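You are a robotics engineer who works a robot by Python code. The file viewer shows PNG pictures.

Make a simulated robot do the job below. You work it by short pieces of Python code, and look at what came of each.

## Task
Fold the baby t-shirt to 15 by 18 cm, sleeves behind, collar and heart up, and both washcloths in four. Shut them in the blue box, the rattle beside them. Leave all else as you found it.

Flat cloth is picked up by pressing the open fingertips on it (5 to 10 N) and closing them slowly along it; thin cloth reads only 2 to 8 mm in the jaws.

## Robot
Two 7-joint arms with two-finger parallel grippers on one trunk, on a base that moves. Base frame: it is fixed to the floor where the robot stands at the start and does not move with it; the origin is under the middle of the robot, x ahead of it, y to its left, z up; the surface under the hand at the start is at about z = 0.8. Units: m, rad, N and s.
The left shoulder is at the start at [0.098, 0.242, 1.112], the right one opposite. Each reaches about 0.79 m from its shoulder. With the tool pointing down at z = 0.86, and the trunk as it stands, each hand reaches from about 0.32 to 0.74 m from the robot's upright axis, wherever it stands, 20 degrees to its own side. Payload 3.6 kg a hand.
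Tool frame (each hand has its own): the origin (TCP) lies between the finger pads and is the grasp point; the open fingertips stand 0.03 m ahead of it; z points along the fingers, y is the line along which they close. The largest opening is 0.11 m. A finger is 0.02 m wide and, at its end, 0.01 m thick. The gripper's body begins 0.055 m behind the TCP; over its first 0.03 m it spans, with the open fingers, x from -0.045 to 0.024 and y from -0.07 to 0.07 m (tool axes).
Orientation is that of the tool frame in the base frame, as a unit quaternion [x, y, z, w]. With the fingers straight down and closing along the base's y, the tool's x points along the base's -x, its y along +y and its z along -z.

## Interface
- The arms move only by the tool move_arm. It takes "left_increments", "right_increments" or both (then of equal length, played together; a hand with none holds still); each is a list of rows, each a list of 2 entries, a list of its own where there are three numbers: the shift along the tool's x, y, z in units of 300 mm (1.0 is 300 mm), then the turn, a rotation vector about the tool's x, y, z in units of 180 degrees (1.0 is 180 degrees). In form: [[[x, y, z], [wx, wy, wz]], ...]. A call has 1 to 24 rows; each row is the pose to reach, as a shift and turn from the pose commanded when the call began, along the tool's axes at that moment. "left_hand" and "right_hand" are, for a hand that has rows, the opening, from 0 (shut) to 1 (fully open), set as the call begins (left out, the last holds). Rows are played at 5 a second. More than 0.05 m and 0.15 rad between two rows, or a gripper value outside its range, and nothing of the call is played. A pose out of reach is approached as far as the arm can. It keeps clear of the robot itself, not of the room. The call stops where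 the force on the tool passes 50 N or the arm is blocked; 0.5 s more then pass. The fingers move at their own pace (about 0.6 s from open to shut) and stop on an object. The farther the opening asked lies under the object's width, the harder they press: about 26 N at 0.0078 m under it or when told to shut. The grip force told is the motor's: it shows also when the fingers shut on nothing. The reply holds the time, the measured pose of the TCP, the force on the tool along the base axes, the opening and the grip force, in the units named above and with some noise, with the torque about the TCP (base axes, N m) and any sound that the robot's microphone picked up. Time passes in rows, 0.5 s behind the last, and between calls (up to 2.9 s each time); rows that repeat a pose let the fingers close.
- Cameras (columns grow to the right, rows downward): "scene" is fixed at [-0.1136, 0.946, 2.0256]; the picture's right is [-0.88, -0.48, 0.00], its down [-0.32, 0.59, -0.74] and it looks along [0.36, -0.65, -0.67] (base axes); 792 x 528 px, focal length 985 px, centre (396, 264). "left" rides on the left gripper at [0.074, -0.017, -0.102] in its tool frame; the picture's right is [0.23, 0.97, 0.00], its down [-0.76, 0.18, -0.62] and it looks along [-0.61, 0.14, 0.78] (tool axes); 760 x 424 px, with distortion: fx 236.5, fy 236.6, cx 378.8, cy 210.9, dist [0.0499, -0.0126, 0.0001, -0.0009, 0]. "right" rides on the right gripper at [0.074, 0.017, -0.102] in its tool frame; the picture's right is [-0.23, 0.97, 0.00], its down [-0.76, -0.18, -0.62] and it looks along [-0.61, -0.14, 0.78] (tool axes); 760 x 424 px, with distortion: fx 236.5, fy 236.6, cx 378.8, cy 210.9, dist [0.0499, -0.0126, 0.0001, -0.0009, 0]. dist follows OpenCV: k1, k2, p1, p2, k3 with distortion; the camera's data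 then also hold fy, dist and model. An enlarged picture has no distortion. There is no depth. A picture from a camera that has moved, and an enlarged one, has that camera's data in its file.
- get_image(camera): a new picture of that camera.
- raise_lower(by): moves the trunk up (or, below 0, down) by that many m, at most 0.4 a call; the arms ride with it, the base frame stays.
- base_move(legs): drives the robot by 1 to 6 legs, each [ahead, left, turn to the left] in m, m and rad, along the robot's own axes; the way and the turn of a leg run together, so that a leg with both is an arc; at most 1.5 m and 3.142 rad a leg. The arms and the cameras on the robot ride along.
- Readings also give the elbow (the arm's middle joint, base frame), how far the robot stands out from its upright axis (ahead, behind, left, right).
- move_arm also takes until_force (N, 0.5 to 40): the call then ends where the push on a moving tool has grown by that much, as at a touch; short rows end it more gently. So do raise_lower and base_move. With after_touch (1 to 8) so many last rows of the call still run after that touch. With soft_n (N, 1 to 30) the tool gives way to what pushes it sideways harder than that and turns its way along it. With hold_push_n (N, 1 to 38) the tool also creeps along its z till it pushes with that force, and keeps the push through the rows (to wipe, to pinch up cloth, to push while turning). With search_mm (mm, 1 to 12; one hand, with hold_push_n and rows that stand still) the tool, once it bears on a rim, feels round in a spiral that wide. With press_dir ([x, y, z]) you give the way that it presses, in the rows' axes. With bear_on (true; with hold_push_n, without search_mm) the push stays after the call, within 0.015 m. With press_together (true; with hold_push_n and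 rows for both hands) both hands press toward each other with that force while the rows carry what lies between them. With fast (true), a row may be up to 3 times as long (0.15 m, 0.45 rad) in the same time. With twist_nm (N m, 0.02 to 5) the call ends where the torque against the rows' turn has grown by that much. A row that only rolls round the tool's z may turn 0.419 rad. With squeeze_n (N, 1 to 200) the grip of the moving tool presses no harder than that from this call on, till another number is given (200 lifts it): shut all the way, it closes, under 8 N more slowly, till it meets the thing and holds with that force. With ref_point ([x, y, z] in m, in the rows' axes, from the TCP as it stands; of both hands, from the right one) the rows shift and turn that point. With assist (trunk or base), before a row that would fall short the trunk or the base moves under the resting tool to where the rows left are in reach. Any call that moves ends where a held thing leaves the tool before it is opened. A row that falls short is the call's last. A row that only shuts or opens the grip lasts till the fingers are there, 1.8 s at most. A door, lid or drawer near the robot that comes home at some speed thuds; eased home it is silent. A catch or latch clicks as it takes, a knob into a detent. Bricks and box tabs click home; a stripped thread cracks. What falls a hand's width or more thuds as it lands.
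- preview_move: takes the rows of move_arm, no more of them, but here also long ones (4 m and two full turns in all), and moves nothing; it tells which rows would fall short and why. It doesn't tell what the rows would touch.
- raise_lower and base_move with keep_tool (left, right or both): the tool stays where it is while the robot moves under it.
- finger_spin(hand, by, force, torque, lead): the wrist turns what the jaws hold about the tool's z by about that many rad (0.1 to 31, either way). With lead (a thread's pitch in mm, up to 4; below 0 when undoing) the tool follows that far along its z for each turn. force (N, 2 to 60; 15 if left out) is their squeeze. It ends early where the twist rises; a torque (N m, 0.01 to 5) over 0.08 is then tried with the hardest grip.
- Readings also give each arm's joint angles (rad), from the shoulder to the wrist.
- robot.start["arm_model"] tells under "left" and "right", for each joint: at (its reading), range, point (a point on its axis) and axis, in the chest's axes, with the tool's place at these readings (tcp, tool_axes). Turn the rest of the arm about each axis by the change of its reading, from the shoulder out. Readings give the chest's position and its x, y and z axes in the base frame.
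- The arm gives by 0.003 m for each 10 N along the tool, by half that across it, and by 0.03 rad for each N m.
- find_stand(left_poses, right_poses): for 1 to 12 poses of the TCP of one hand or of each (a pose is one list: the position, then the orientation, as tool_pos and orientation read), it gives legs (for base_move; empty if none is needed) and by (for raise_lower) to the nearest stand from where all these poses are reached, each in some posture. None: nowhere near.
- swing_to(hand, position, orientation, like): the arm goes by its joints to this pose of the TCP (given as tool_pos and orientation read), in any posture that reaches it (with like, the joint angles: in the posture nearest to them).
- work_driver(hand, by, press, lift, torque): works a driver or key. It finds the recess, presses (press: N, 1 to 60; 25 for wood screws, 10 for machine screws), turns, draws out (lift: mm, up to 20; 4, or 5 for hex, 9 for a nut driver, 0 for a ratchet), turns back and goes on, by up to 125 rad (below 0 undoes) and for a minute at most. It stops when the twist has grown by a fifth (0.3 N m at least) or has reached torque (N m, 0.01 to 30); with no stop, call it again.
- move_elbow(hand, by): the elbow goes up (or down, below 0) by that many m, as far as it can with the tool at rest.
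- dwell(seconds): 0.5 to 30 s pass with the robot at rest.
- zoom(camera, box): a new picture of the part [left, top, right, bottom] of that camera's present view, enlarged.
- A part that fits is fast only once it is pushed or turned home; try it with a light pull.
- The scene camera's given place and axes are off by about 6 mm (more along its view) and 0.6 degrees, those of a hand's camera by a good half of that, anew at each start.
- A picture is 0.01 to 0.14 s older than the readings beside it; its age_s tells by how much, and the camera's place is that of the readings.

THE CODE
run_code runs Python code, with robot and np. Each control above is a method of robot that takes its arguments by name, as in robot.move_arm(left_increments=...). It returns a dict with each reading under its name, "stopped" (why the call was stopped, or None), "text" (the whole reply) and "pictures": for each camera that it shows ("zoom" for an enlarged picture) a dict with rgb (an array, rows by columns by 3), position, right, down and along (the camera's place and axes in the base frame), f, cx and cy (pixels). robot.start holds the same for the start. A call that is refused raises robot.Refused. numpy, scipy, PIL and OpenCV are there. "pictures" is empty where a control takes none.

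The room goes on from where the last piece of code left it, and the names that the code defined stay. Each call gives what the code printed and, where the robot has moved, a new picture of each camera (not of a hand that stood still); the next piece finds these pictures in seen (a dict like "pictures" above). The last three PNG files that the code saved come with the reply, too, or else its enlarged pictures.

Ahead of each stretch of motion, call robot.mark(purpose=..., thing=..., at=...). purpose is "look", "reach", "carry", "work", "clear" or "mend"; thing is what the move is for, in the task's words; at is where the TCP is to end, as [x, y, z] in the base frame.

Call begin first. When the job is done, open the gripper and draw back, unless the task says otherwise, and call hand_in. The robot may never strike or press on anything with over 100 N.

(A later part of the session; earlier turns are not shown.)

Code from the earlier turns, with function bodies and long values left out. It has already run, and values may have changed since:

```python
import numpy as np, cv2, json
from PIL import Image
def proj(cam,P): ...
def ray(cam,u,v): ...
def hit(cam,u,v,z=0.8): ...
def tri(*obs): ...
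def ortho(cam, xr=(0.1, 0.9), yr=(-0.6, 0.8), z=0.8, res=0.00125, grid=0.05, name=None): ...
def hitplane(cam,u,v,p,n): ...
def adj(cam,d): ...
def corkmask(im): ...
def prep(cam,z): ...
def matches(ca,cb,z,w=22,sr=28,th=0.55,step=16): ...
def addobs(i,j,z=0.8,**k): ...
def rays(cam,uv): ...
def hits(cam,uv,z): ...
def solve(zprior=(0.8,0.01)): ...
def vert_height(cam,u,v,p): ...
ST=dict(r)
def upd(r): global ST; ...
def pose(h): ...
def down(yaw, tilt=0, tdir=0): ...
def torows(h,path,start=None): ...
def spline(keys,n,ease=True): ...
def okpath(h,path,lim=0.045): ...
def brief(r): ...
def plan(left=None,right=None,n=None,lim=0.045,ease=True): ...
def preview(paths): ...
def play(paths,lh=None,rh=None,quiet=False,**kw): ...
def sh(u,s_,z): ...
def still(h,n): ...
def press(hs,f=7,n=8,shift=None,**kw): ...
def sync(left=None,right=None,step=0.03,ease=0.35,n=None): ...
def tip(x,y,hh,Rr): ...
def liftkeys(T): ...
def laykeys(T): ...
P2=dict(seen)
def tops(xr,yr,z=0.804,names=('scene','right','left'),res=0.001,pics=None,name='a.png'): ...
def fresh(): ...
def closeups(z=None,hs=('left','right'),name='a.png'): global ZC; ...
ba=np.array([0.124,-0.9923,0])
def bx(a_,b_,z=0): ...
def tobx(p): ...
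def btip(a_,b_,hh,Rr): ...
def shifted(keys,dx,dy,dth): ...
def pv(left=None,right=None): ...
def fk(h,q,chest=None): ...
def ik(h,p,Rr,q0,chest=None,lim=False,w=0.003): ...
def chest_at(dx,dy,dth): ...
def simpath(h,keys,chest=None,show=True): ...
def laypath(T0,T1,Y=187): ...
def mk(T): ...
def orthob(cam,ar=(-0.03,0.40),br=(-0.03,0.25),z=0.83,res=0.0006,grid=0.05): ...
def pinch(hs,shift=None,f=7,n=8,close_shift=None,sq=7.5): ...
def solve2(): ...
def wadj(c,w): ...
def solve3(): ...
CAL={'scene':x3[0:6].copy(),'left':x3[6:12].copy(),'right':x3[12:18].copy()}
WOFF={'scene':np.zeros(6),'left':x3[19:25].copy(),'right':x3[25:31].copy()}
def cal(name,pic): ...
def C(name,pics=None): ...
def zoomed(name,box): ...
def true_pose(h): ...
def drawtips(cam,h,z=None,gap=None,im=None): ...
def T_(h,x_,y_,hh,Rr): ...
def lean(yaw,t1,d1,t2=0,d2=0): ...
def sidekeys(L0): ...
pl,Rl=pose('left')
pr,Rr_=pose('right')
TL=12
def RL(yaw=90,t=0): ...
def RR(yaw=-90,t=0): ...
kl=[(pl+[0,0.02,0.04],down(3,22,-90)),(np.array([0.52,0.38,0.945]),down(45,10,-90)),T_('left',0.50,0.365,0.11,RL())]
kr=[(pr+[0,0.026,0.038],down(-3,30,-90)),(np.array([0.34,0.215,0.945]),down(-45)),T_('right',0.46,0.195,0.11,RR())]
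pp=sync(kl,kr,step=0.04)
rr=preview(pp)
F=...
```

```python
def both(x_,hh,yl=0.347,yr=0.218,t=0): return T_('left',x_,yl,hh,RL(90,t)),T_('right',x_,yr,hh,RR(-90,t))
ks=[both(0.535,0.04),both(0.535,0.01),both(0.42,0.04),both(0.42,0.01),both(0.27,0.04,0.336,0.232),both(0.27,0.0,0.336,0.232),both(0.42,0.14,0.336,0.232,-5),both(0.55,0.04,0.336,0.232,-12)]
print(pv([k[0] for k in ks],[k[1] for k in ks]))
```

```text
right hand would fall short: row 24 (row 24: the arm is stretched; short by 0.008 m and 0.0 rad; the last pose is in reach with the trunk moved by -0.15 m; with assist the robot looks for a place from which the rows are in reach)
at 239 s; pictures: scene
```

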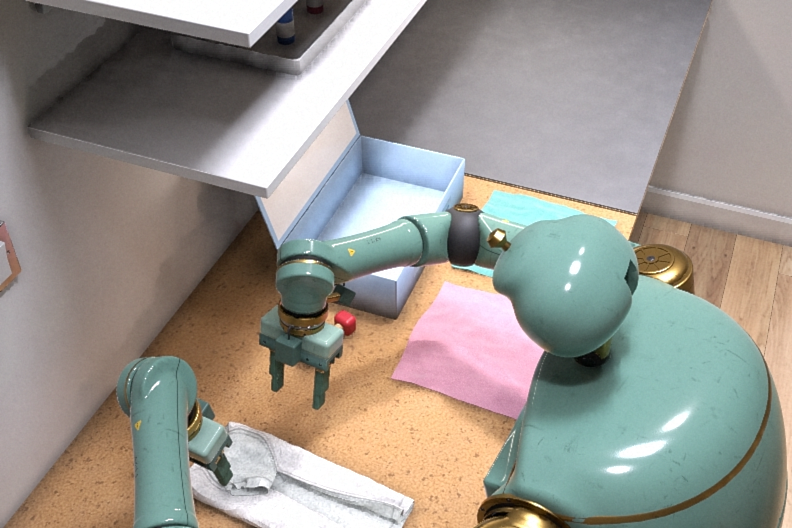

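```python
def go(keys,step=0.035,**kw): return play(sync([k[0] for k in keys],[k[1] for k in keys],step=step),**kw)
robot.mark(purpose='work',thing='baby t-shirt',at=[0.535,0.218,0.835])
r=go([both(0.53,0.05),both(0.535,0.014)],quiet=True)
r=press(['left','right'],6,6,shift={'left':[0,0,-0.006],'right':[0,0,-0.006]})
r=go([both(0.53,0.035),both(0.475,0.045),both(0.425,0.035),both(0.42,0.012)],quiet=True)
r=press(['left','right'],6,6,shift={'left':[0,0,-0.005],'right':[0,0,-0.005]})
robot.mark(purpose='reach',thing='baby t-shirt',at=[0.265,0.232,0.83])
r=go([both(0.415,0.035),both(0.34,0.055,0.342,0.226),both(0.27,0.045,0.338,0.231),both(0.263,0.022,0.338,0.231)],lh=0.034,rh=0.034)
closeups(0.803)
```

```text
t 242.2 stopped None
  left [0.5344 0.3557 0.8308] [ 0.702  0.704 -0.075  0.075] F [1.1, 1.0, 4.5] gap 0.0601 grip 0.0 elb [0.306, 0.5742, 1.035] q [1.501, 0.552, -1.395, 1.328, 1.981, -1.658, -0.323]
  right [0.5353 0.2097 0.8323] [-0.701  0.705  0.076  0.073] F [0.5, -1.0, 4.9] gap 0.0599 grip 0.1 elb [0.3322, -0.036, 1.0133] q [1.443, 0.049, -1.236, 1.005, -2.449, 1.777, 1.906]
  > left joints allow a turn about the tool's z of: [2.793, -3.84]
  > right joints allow a turn about the tool's z of: [1.222, -5.061]
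t 245.8 stopped None
  left [0.419  0.356  0.8297] [ 0.704  0.702 -0.073  0.073] F [1.2, 1.4, 5.0] gap 0.0599 grip 0.0 elb [0.2622, 0.6379, 1.0351] q [1.452, 0.796, -1.449, 1.899, 1.883, -1.611, -0.012]
  right [0.4208 0.2098 0.8323] [ 0.704 -0.702 -0.075 -0.075] F [-0.1, -2.0, 5.5] gap 0.0598 grip 0.0 elb [0.318, -0.0989, 0.9869] q [1.354, 0.251, -1.321, 1.635, -2.51, 1.836, 2.288]
  > left joints allow a turn about the tool's z of: [3.142, -3.142]
  > right joints allow a turn about the tool's z of: [0.873, -5.585]
t 248.4 stopped None
  left [0.2621 0.348  0.8501] [ 0.704  0.702 -0.076  0.076] F [0.0, 0.4, 0.5] gap 0.0337 grip 0.0 elb [0.225, 0.676, 1.044] q [1.447, 0.969, -1.545, 2.51, 1.74, -1.627, 0.45]
  right [0.2632 0.2223 0.8481] [-0.702  0.705  0.07   0.072] F [-0.1, -0.1, 0.0] gap 0.0337 grip 0.0 elb [0.3099, -0.0941, 0.97] q [1.304, 0.237, -1.435, 2.162, -2.693, 2.018, 2.731]
  > left joints allow a turn about the tool's z of: [3.491, -2.443]
  > right joints allow a turn about the tool's z of: [0.349, -6.283]
at 248 s; pictures: scene, right, left, a.png
```

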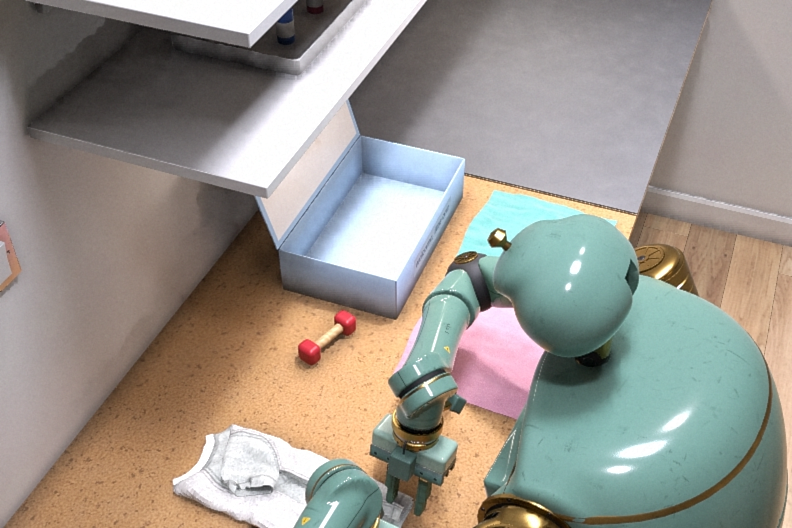

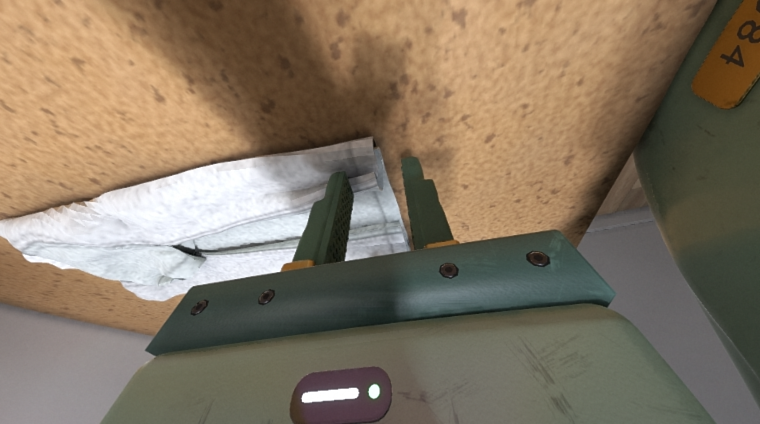

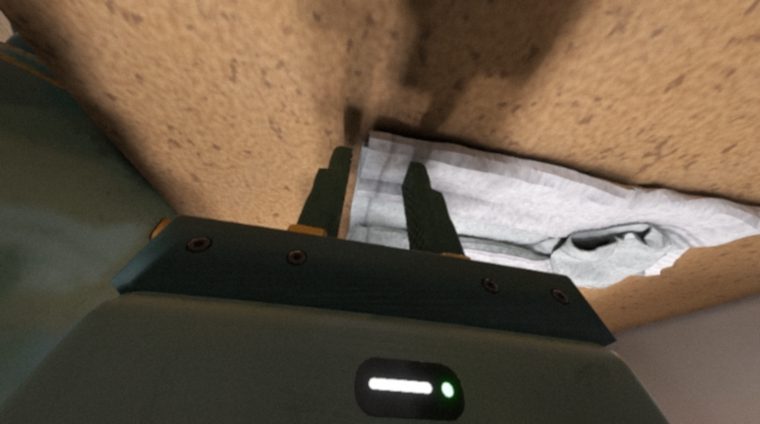

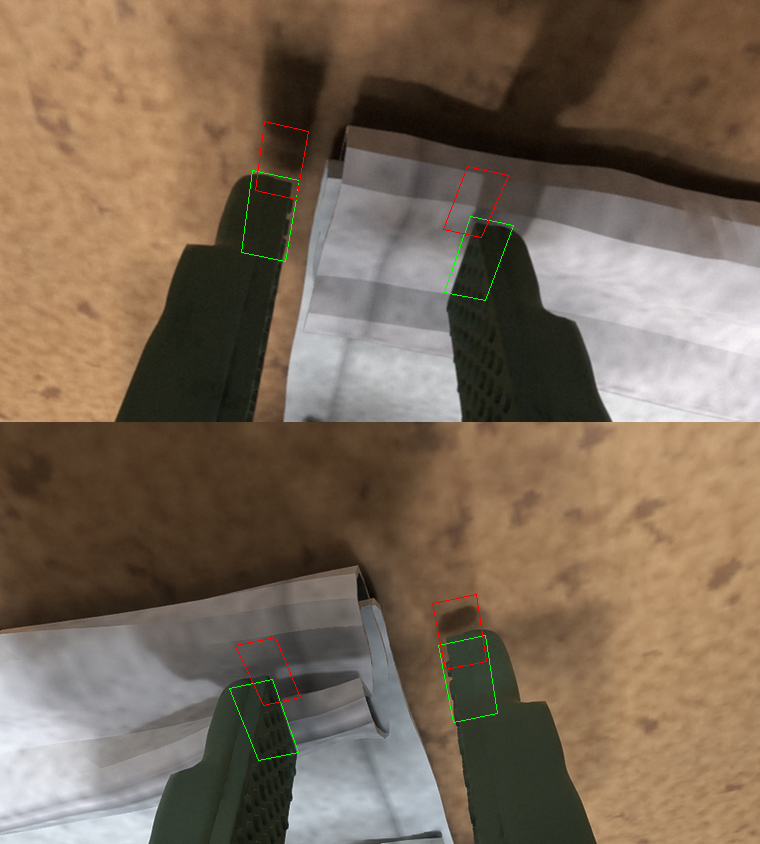

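```python
pl,Rl=pose('left');pr,Rr_=pose('right')
r=play(sync([(pl+[0.014,0,-0.006],Rl)],[(pr+[0.019,-0.002,-0.005],Rr_)],step=0.02),quiet=True)
r=pinch(['left','right'],shift={'left':[0,0,-0.008],'right':[0,0,-0.006]},f=7,n=7)
F=fresh();tops((0.2,0.66),(0.1,0.45),z=0.808,pics=F);closeups(name='b.png')
```

```text
t 251.0 stopped None
  left [0.276  0.3477 0.832 ] [ 0.705  0.701 -0.074  0.076] F [0.9, 1.9, 5.6] gap 0.0337 grip 0.0 elb [0.225, 0.672, 1.034] q [1.401, 0.953, -1.55, 2.44, 1.689, -1.599, 0.387]
  right [0.2827 0.2214 0.8333] [-0.702  0.705  0.069  0.072] F [0.3, -2.2, 6.8] gap 0.0337 grip 0.3 elb [0.307, -0.099, 0.965] q [1.285, 0.255, -1.435, 2.094, -2.688, 1.967, 2.676]
  > left joints allow a turn about the tool's z of: [3.316, -2.618]
  > right joints allow a turn about the tool's z of: [0.349, -6.283]
t 254.8 stopped None
  left [0.2762 0.3475 0.8318] [ 0.703  0.703 -0.073  0.076] F [0.0, 0.5, 6.7] gap 0.0025 grip 11.3 elb [0.2261, 0.672, 1.034] q [1.401, 0.951, -1.55, 2.438, 1.688, -1.599, 0.394]
  right [0.2833 0.2218 0.833 ] [-0.702  0.704  0.068  0.076] F [1.3, 0.4, 6.6] gap 0.0055 grip 8.6 elb [0.3061, -0.1001, 0.9641] q [1.283, 0.258, -1.435, 2.098, -2.695, 1.962, 2.677]
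  > left joints allow a turn about the tool's z of: [3.316, -2.618]
  > right joints allow a turn about the tool's z of: [0.349, -6.283]
at 255 s; pictures: scene, right, left, a.png, b.png
```

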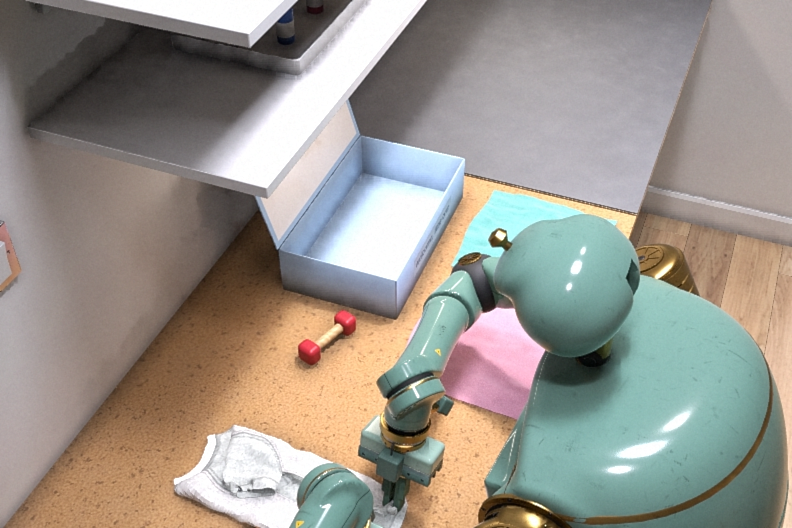

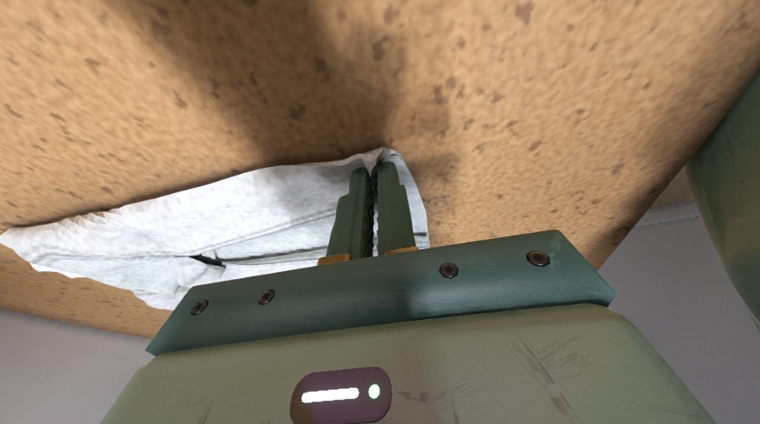

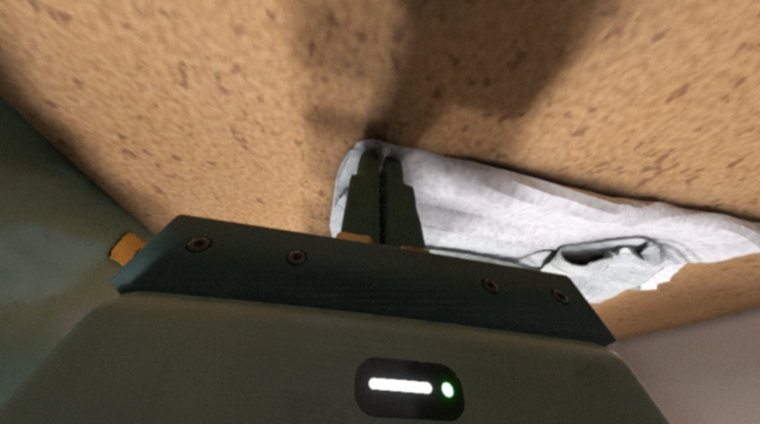

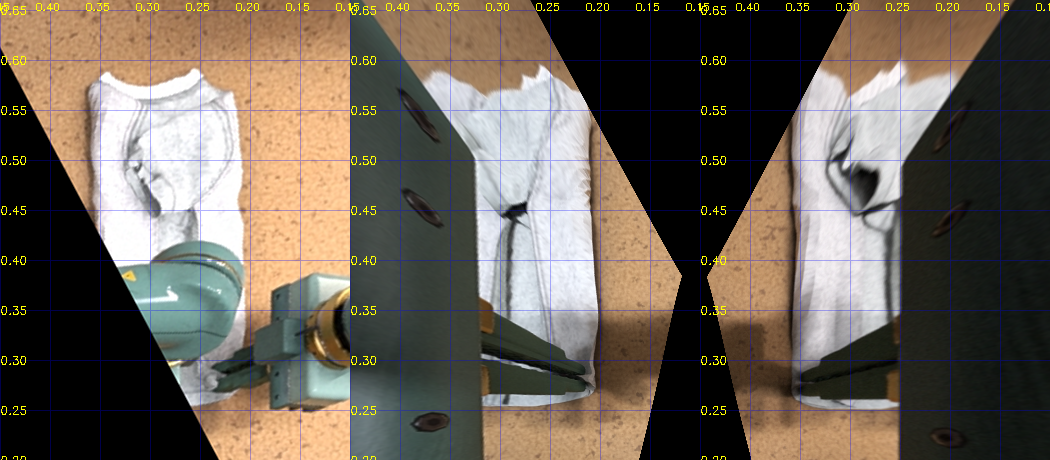

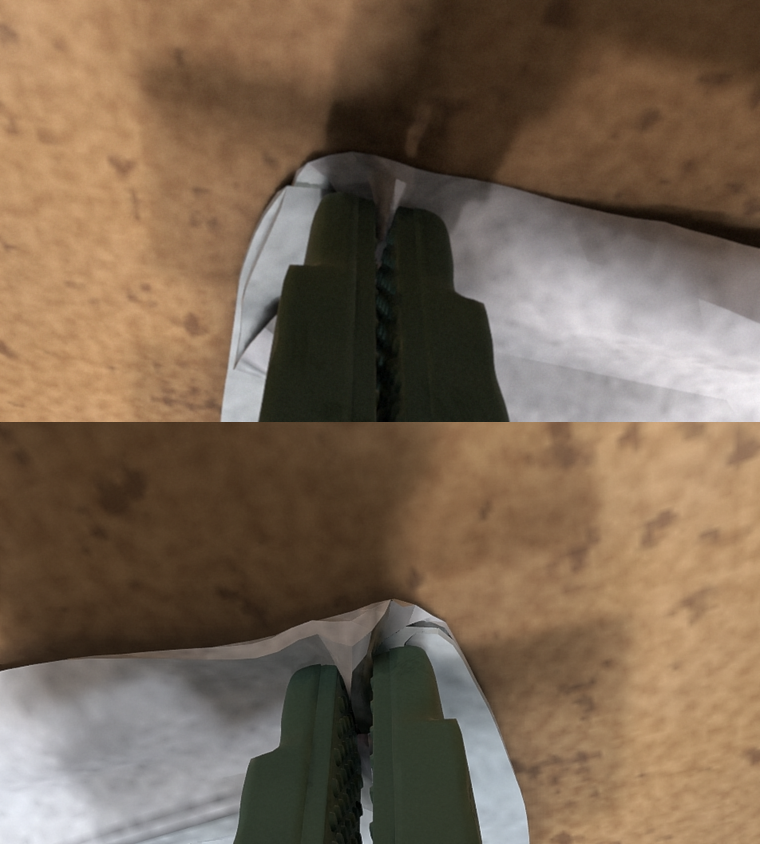

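```python
yl=true_pose('left')[0]+true_pose('left')[1].apply([0,0,0.03]);yr=true_pose('right')[0]+true_pose('right')[1].apply([0,0,0.03]);print(yl,yr)
pts=[(0.284,0.04,0),(0.32,0.095,0),(0.39,0.124,-2),(0.465,0.107,-5),(0.514,0.062,-7),(0.532,0.036,-8)]
kl=[T_('left',x_+0.003*(i/2.5-1),yl[1]+0.0004*i,h_,RL(90,t)) for i,(x_,h_,t) in enumerate(pts)]
kr=[T_('right',x_-0.003*(i/2.5-1),yr[1],h_,RR(-90,t)) for i,(x_,h_,t) in enumerate(pts)]
robot.mark(purpose='work',thing='baby t-shirt',at=list(kr[-1][0]))
pp=sync(kl,kr,step=0.025);rr=preview(pp)
if 'every row' in rr['text']:
    r=play(pp,lh=0,rh=0,squeeze_n=20)
    F=fresh();tops((0.33,0.66),(0.1,0.45),z=0.815,pics=F);za=zoomed('scene',[150,388,360,528]);Image.fromarray(za['rgb']).save('b.png')
```

```text
[0.2773 0.3367 0.8029] [0.2831 0.2307 0.8034]
21 every row is in reach
t 259.5 stopped None
  left [0.5382 0.3489 0.8612] [ 0.695  0.708 -0.122  0.024] F [0.0, 0.1, 0.2] gap 0.0022 grip 26.0 elb [0.3219, 0.5481, 1.055] q [1.581, 0.461, -1.405, 1.157, 2.21, -1.861, -0.284]
  right [0.5337 0.222  0.86  ] [-0.696  0.707  0.125  0.026] F [0.1, 0.2, 0.2] gap 0.0043 grip 25.6 elb [0.338, -0.0059, 1.0478] q [1.562, -0.047, -1.312, 0.787, -2.265, 1.862, 1.792]
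  > left joints allow a turn about the tool's z of: [2.967, -3.665]
  > right joints allow a turn about the tool's z of: [1.396, -4.887]
at 262 s; pictures: scene, right, left, a.png, b.png
```

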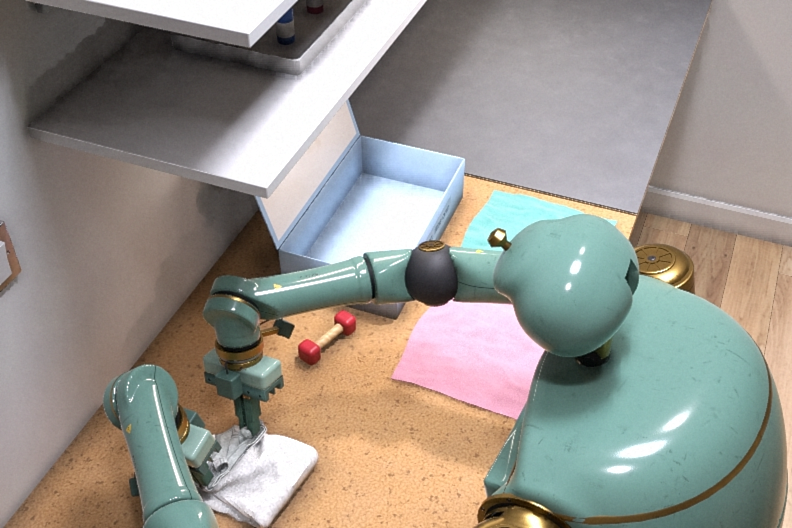

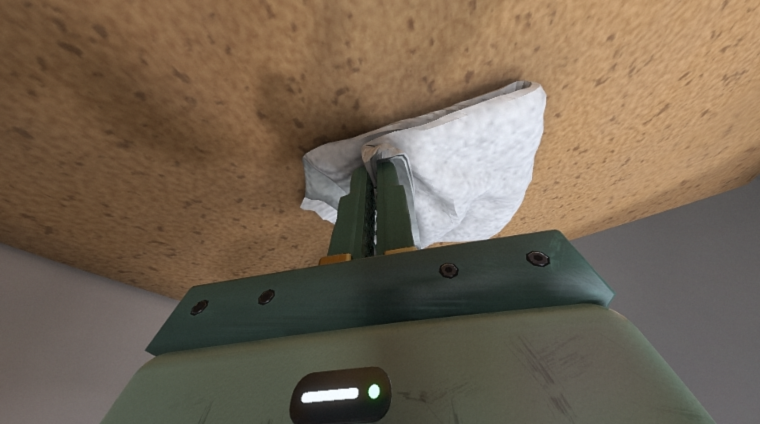

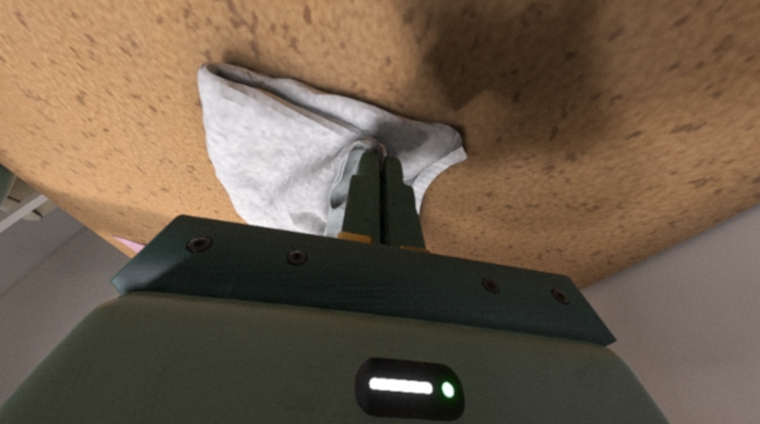

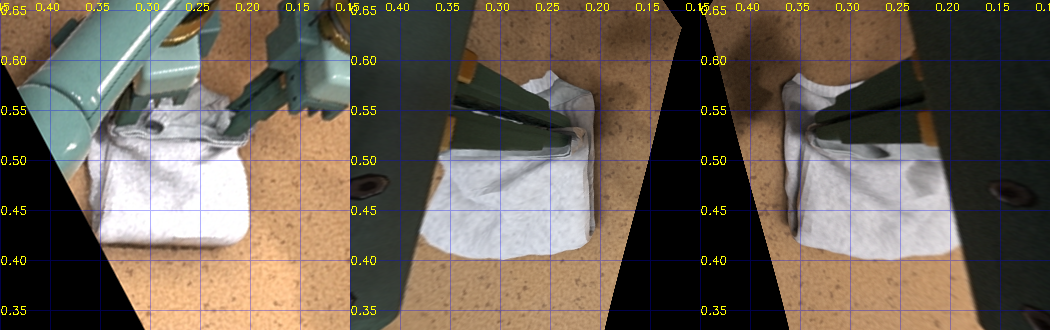

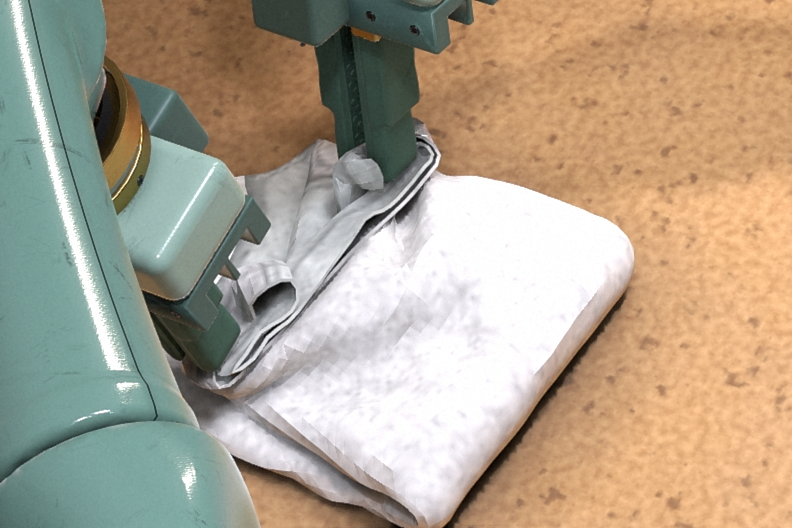

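```python
robot.mark(purpose='clear',thing='baby t-shirt',at=[0.46,0.22,0.92])
pl,Rl=pose('left');pr,Rr_=pose('right')
r=play({'left':[(pl,Rl)]*2,'right':[(pr,Rr_)]*2},lh=0.026,rh=0.026,quiet=True)
ks=[both(0.552,0.042,0.338,0.231,-4),both(0.575,0.055,0.338,0.231,2),both(0.565,0.09,0.342,0.226,3),both(0.46,0.095,0.345,0.222,0)]
print(pv([k[0] for k in ks],[k[1] for k in ks]))
r=go(ks,step=0.03)
F=fresh();tops((0.33,0.66),(0.1,0.45),z=0.815,pics=F);za=zoomed('scene',[150,388,360,528]);Image.fromarray(za['rgb']).save('b.png')
```

```text
every row is in reach
t 265.0 stopped None
  left [0.4596 0.3561 0.9242] [ 0.704  0.702 -0.075  0.074] F [0.2, 0.3, 0.5] gap 0.0262 grip 0.0 elb [0.2839, 0.625, 1.0837] q [1.663, 0.742, -1.398, 1.773, 2.168, -1.803, 0.01]
  right [0.4605 0.2118 0.9243] [ 0.704 -0.702 -0.072 -0.074] F [0.1, 0.0, 0.3] gap 0.0263 grip 0.1 elb [0.341, -0.085, 1.053] q [1.58, 0.206, -1.283, 1.504, -2.372, 1.95, 2.18]
  > left joints allow a turn about the tool's z of: [3.491, -3.665]
  > right joints allow a turn about the tool's z of: [1.047, -5.411]
at 265 s; pictures: scene, right, left, a.png, b.png
```

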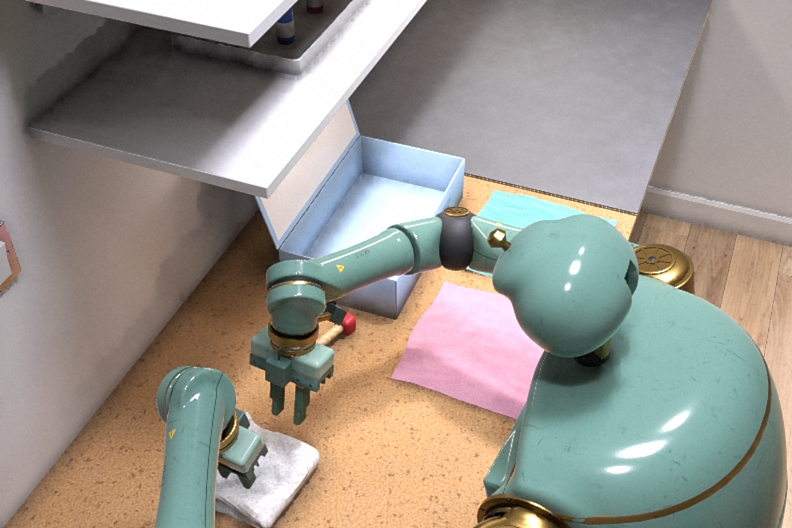

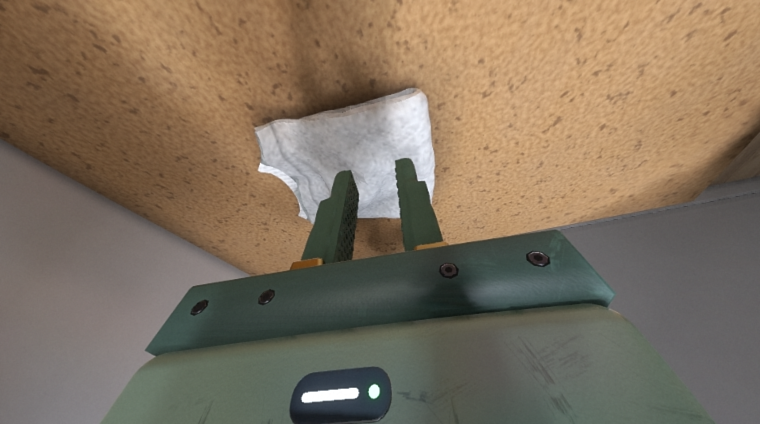

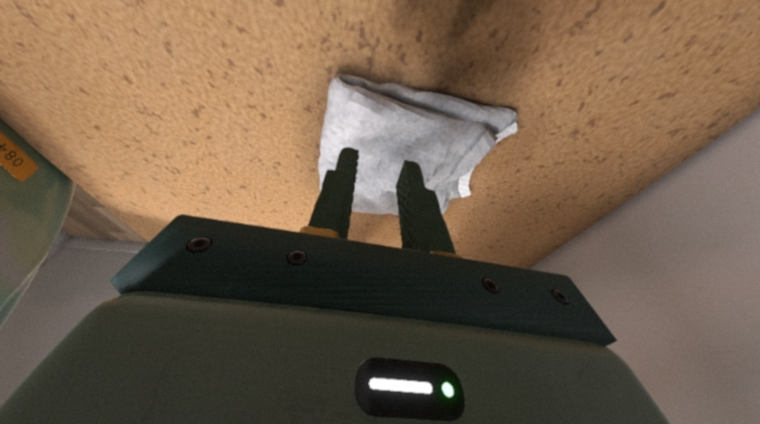

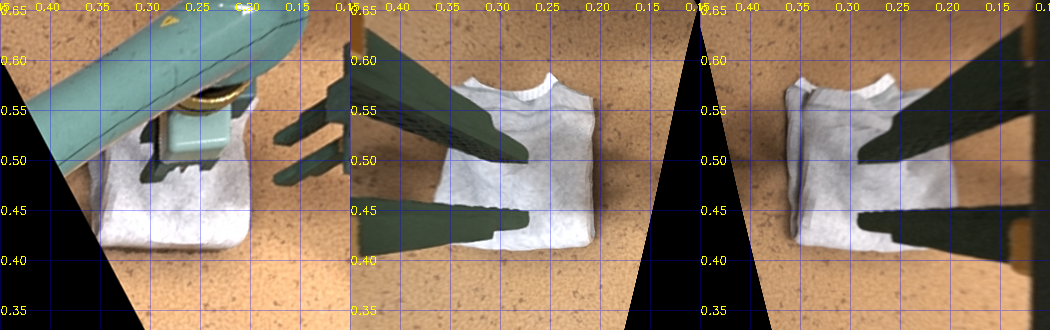

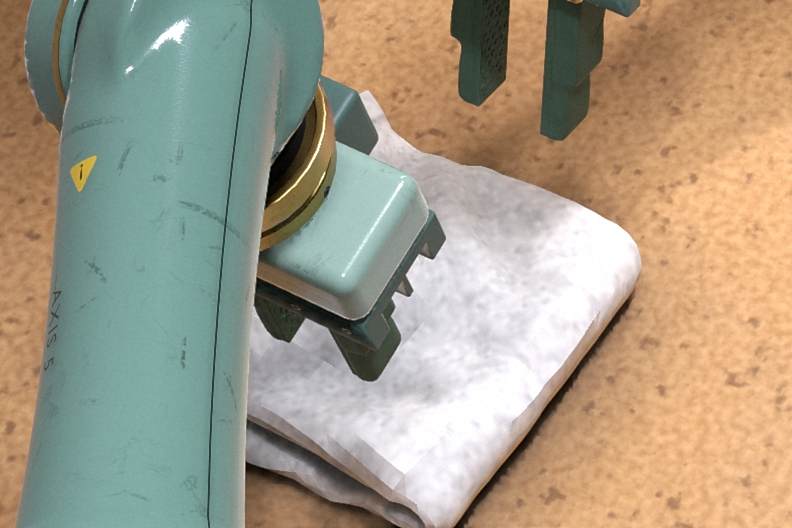

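```python
ZL=wadj(adj({k:v for k,v in P2['right'].items()},CAL['right']),WOFF['right'])
for nme,uv,a0 in [('hinge L',(562,145),0.0),('lid top L',(709,169),-0.001),('lid top R',(638,286),0.368),('tab',(672,232),0.165),('tab end',(689,238),0.165),('tab end R',(679,253),0.2),('tab R',(664,248),0.2)]:
    print(nme,tobx(hitplane(ZL,*uv,bx(a0,0),ba)))
def bb2(b_,hh,t,al=0.046,ar=0.152):
    pl=bx(al,b_);pr=bx(ar,b_);return T_('left',pl[0],pl[1],hh,RL(97,t)),T_('right',pr[0],pr[1],hh,RR(-83,t))
LAY=[bb2(0.045,0.165,-12),bb2(0.075,0.125,-9),bb2(0.105,0.08,-4),bb2(0.135,0.048,3),bb2(0.163,0.03,10)]
x0,y0,th0=ST['robot x, y, heading']
for B in [(-0.015,-0.07,-0.05),(-0.01,-0.05,-0.1)]:
    d=(B[0]-x0,B[1]-y0,B[2]-th0);ch=chest_at(*d)
    print(B,pv(shifted([k[0] for k in LAY],*d),shifted([k[1] for k in LAY],*d)))
    for i,h in enumerate(('left','right')):
        q=np.array(ST[h+'_joint angles']);prev=pose(h)
        for j,k in enumerate(shifted([k[i] for k in LAY],*d)):
            for pz in spline([prev,k],6 if j==0 else 2,False): q,e=ik(h,pz[0],pz[1],q)
            prev=k
            if j in(0,2,4): print('  ',h,np.round(q,2),'%.3f'%e,'elbow',np.round(tobx(fk(h,q,ch)[2][3]),3))
```

```text
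hinge L [0.     0.2213 0.8933]
lid top L [-0.001   0.2862  1.1056]
lid top R [0.368  0.2813 1.1052]
tab [0.165  0.2928 1.1032]
tab end [0.165  0.2986 1.1267]
tab end R [0.2    0.2855 1.1317]
tab R [0.2    0.2781 1.1115]
(-0.015, -0.07, -0.05) every row is in reach
   left [ 1.87  0.1  -1.47  1.21  2.46 -1.88  0.35] 0.000 elbow [-0.27  -0.017  1.138]
   left [ 1.72  0.06 -1.5   1.06  2.15 -1.72  0.12] 0.000 elbow [-0.258 -0.019  1.091]
   left [ 1.65  0.04 -1.55  0.99  1.8  -1.47 -0.02] 0.000 elbow [-0.251 -0.023  1.066]
   right [ 1.82  0.55 -1.4   1.35 -2.1   2.25  1.46] 0.000 elbow [ 0.341 -0.158  1.123]
   right [ 1.65  0.46 -1.36  1.18 -2.18  1.97  1.46] 0.000 elbow [ 0.317 -0.144  1.075]
   right [ 1.51  0.42 -1.27  1.1  -2.26  1.64  1.52] 0.000 elbow [ 0.304 -0.144  1.038]
(-0.01, -0.05, -0.1) every row is in reach
   left [ 1.87  0.13 -1.48  1.26  2.45 -1.85  0.4 ] 0.000 elbow [-0.277  0.001  1.139]
   left [ 1.72  0.1  -1.51  1.12  2.14 -1.7   0.18] 0.000 elbow [-0.267 -0.001  1.091]
   left [ 1.65  0.08 -1.56  1.06  1.78 -1.47  0.05] 0.000 elbow [-0.261 -0.005  1.066]
   right [ 1.83  0.52 -1.42  1.3  -2.1   2.26  1.4 ] 0.000 elbow [ 0.327 -0.166  1.126]
   right [ 1.66  0.42 -1.37  1.13 -2.17  1.97  1.4 ] 0.000 elbow [ 0.302 -0.15   1.078]
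   right [ 1.53  0.38 -1.28  1.05 -2.24  1.64  1.46] 0.000 elbow [ 0.289 -0.15   1.04 ]
at 265 s; pictures: scene
```

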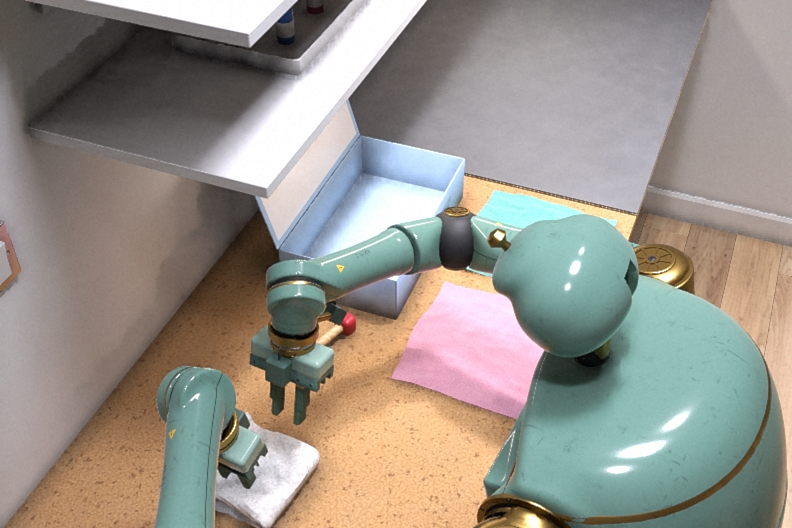

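```python
import inspect
P=fresh()
Image.fromarray(P['scene']['rgb']).resize((1584,1056),Image.LANCZOS).save('s.png')
Image.fromarray(np.vstack([P['left']['rgb'],P['right']['rgb']])).save('h.png')
tops((0.33,0.65),(0.14,0.43),pics=P,res=0.0007)
print({k:ST[k] for k in ST if k not in('pictures','text')})
```

```text
{'stopped': None, 'clock': 265.0, 'left_tool_pos': [0.4596, 0.3561, 0.9242], 'left_orientation': [0.704, 0.702, -0.075, 0.074], 'left_wrist_force': [0.2, 0.3, 0.5], 'left_wrist_torque': [-0.03, 0.03, 0.0], 'left_finger_gap': 0.0262, 'left_grasp_force': 0.0, 'left_joint angles': [1.663, 0.742, -1.398, 1.773, 2.168, -1.803, 0.01], 'left_elbow': [0.2839, 0.625, 1.0837], 'right_tool_pos': [0.4605, 0.2118, 0.9243], 'right_orientation': [0.704, -0.702, -0.072, -0.074], 'right_wrist_force': [0.1, 0.0, 0.3], 'right_wrist_torque': [-0.01, 0.0, 0.0], 'right_finger_gap': 0.0263, 'right_grasp_force': 0.1, 'right_joint angles': [1.58, 0.206, -1.283, 1.504, -2.372, 1.95, 2.18], 'right_elbow': [0.341, -0.085, 1.053], 'trunk travel left (down, up)': [-0.228, 0.535], 'robot x, y, heading': [-0.0602, 0.1916, -0.0], 'stands out': [0.58, 0.32, 0.5, 0.34], 'chest position': [0.0167, 0.1938, 1.115], 'chest axes': [[0.9754, -0.0016, -0.2204], [0.0017, 1.0, 0.0], [0.2204, -0.0004, 0.9754]], "left joints allow a turn about the tool's z of": [3.491, -3.665], "right joints allow a turn about the tool's z of": [1.047, -5.411], 'left_mean force': [0.23, 0.3, 0.38], 'right_mean force': [0.18, 0.23, 0.04]}
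at 265 s; pictures: s.png, h.png, a.png
```

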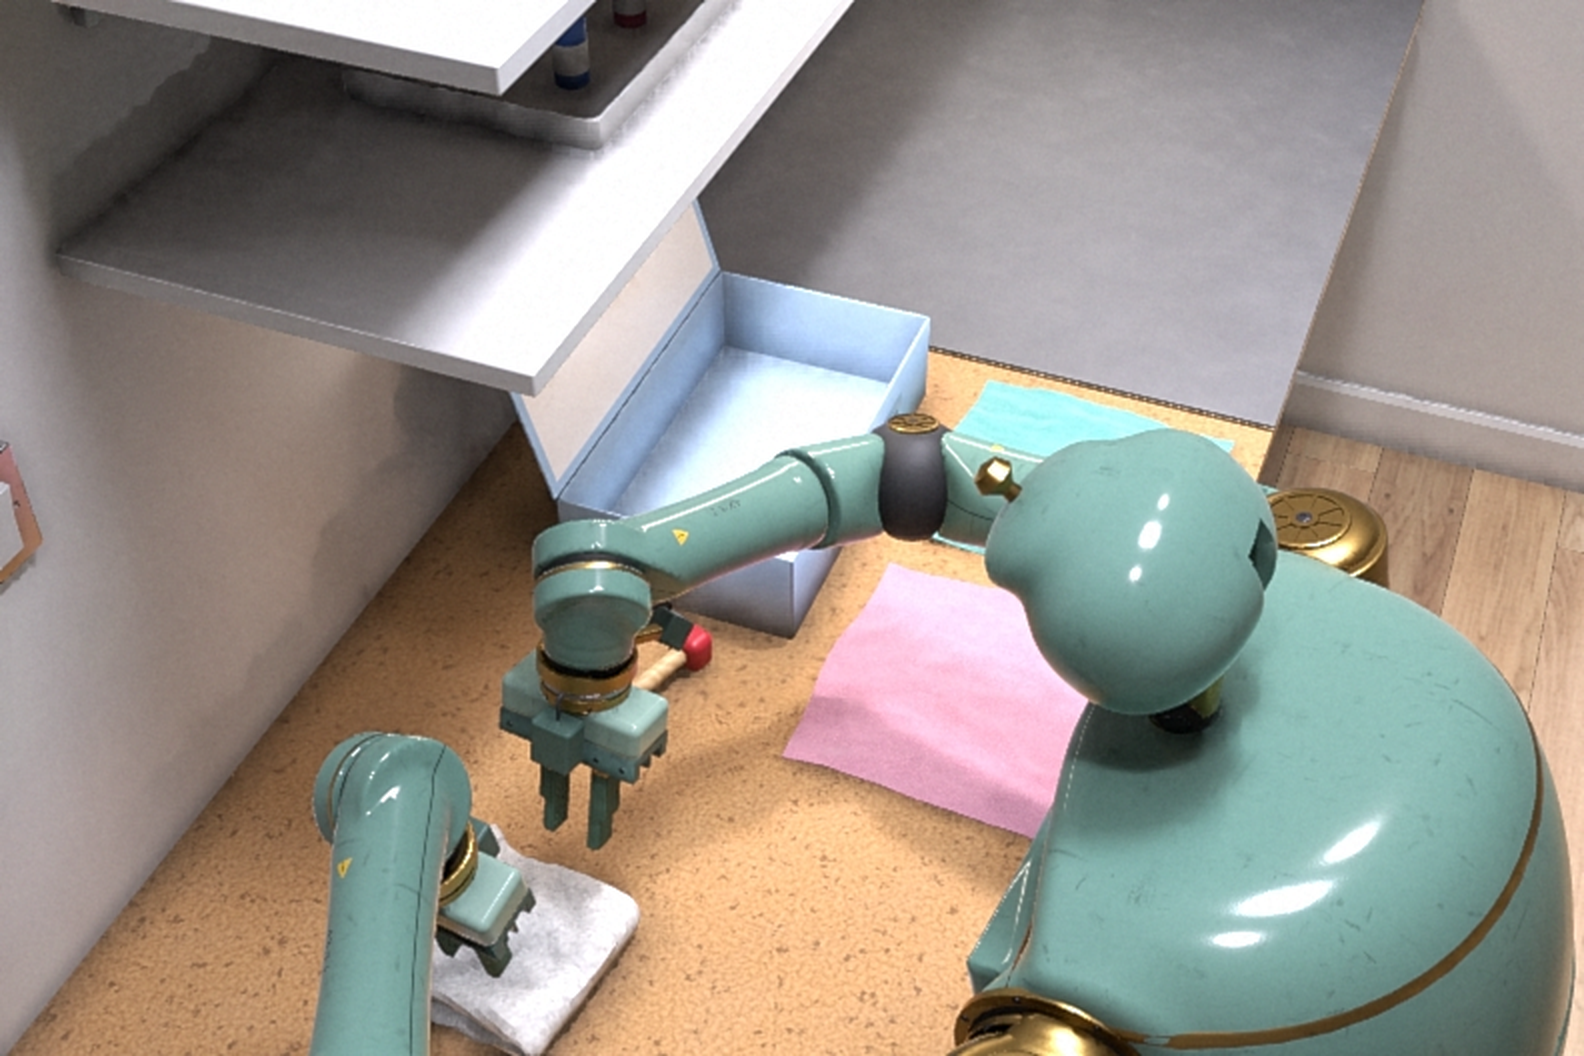

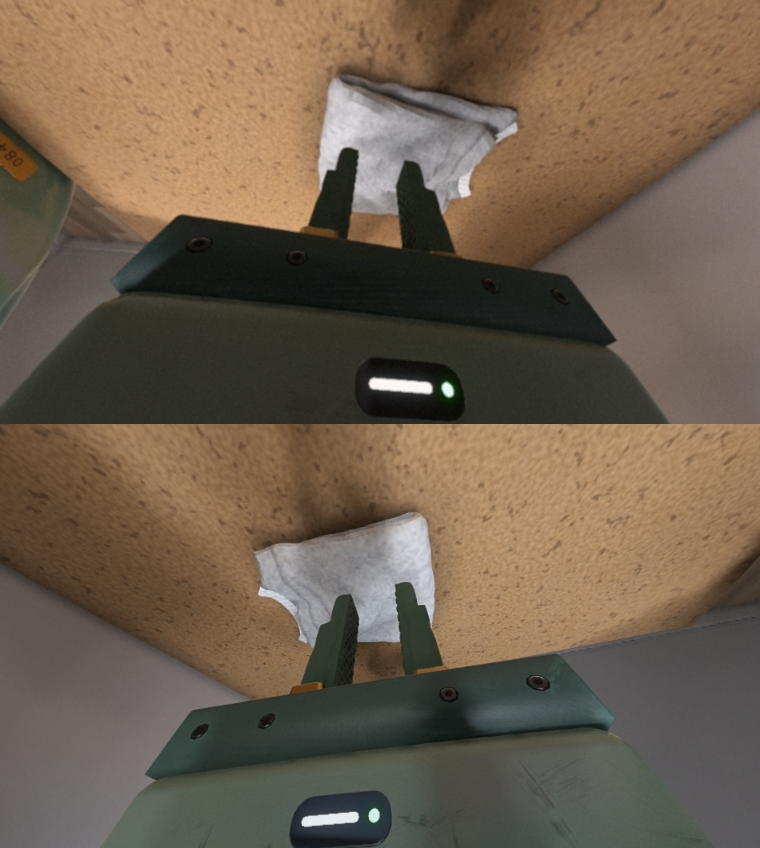

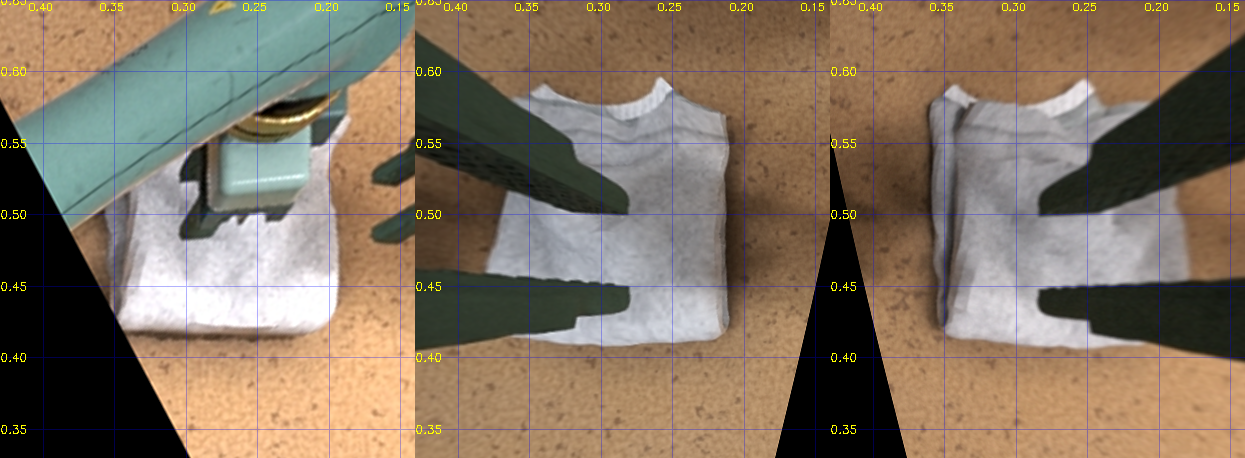

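```python
k=both(0.428,0.024,0.333,0.231)
robot.mark(purpose='reach',thing='folded t-shirt, fold edge',at=list(map(float,k[0][0])))
r=go([both(0.436,0.06,0.335,0.229),k],step=0.03,lh=0.04,rh=0.04)
closeups(0.806)
```

```text
t 266.2 stopped None
  left [0.4274 0.3433 0.8539] [ 0.705  0.701 -0.075  0.074] F [0.0, 0.3, 0.4] gap 0.0402 grip 0.0 elb [0.2732, 0.628, 1.044] q [1.501, 0.757, -1.428, 1.881, 1.951, -1.665, 0.03]
  right [0.4288 0.2227 0.8534] [ 0.703 -0.703 -0.076 -0.074] F [0.1, 0.0, 0.2] gap 0.0403 grip 0.0 elb [0.327, -0.086, 1.005] q [1.422, 0.211, -1.328, 1.592, -2.457, 1.845, 2.295]
  > left joints allow a turn about the tool's z of: [3.142, -3.142]
  > right joints allow a turn about the tool's z of: [0.873, -5.585]
at 266 s; pictures: scene, right, left, a.png
```

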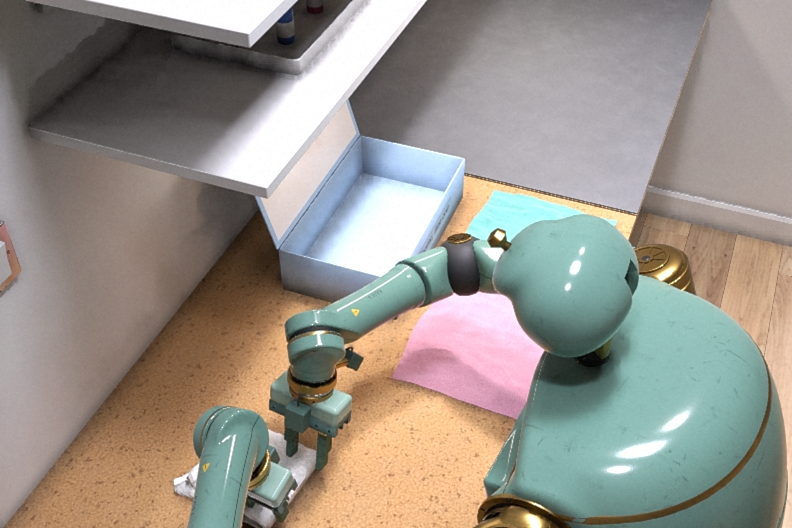

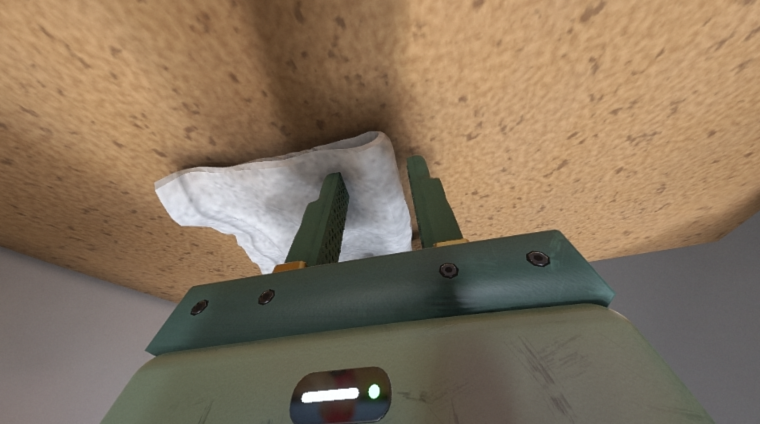

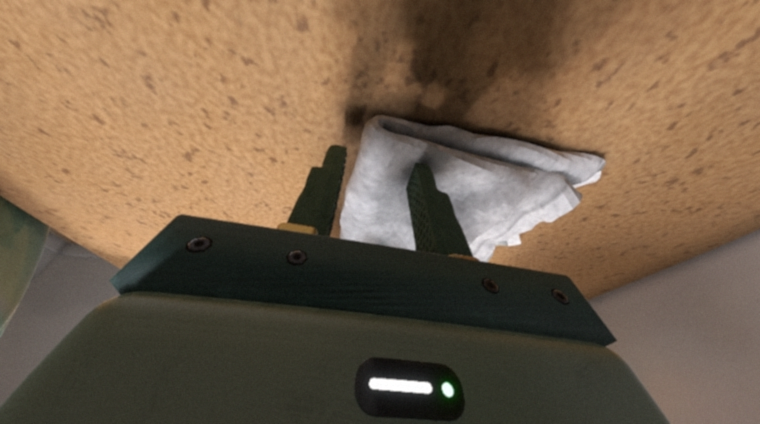

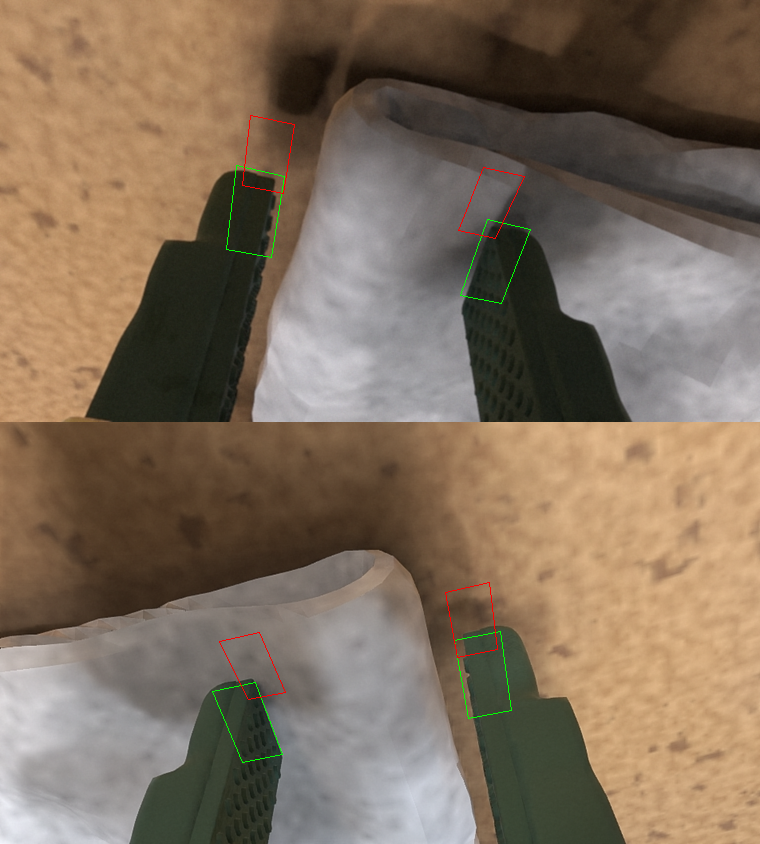

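```python
robot.mark(purpose='reach',thing='folded t-shirt, fold edge',at=[0.44,0.34,0.833])
r=go([both(0.431,0.010,0.331,0.231)],step=0.02,quiet=True)
r=pinch(['left','right'],f=7,n=7,close_shift={'left':[0.008,0,0],'right':[0.008,0,0]})
closeups()
```

```text
t 269.4 stopped None
  left [0.4297 0.3406 0.8345] [ 0.702  0.705 -0.072  0.076] F [0.3, 1.6, 5.9] gap 0.0402 grip 0.0 elb [0.273, 0.6241, 1.0331] q [1.459, 0.74, -1.433, 1.854, 1.892, -1.632, 0.012]
  right [0.4315 0.2229 0.8369] [ 0.703 -0.703 -0.069 -0.078] F [-1.2, -0.5, 6.4] gap 0.04 grip 0.0 elb [0.324, -0.0849, 0.9971] q [1.395, 0.208, -1.344, 1.569, -2.484, 1.808, 2.295]
  > left joints allow a turn about the tool's z of: [3.142, -3.142]
  > right joints allow a turn about the tool's z of: [0.873, -5.585]
t 272.5 stopped None
  left [0.4381 0.3398 0.8348] [ 0.701  0.706 -0.072  0.076] F [-0.1, 0.4, 6.2] gap 0.0143 grip 4.8 elb [0.276, 0.62, 1.0332] q [1.463, 0.723, -1.429, 1.817, 1.899, -1.634, -0.005]
  right [0.4401 0.2225 0.8371] [-0.703  0.703  0.071  0.078] F [0.2, -0.6, 5.9] gap 0.0104 grip 4.2 elb [0.3249, -0.0818, 0.9979] q [1.401, 0.199, -1.339, 1.532, -2.471, 1.801, 2.271]
  > left joints allow a turn about the tool's z of: [3.142, -3.142]
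  > right joints allow a turn about the tool's z of: [0.873, -5.585]
at 273 s; pictures: scene, right, left, a.png
```

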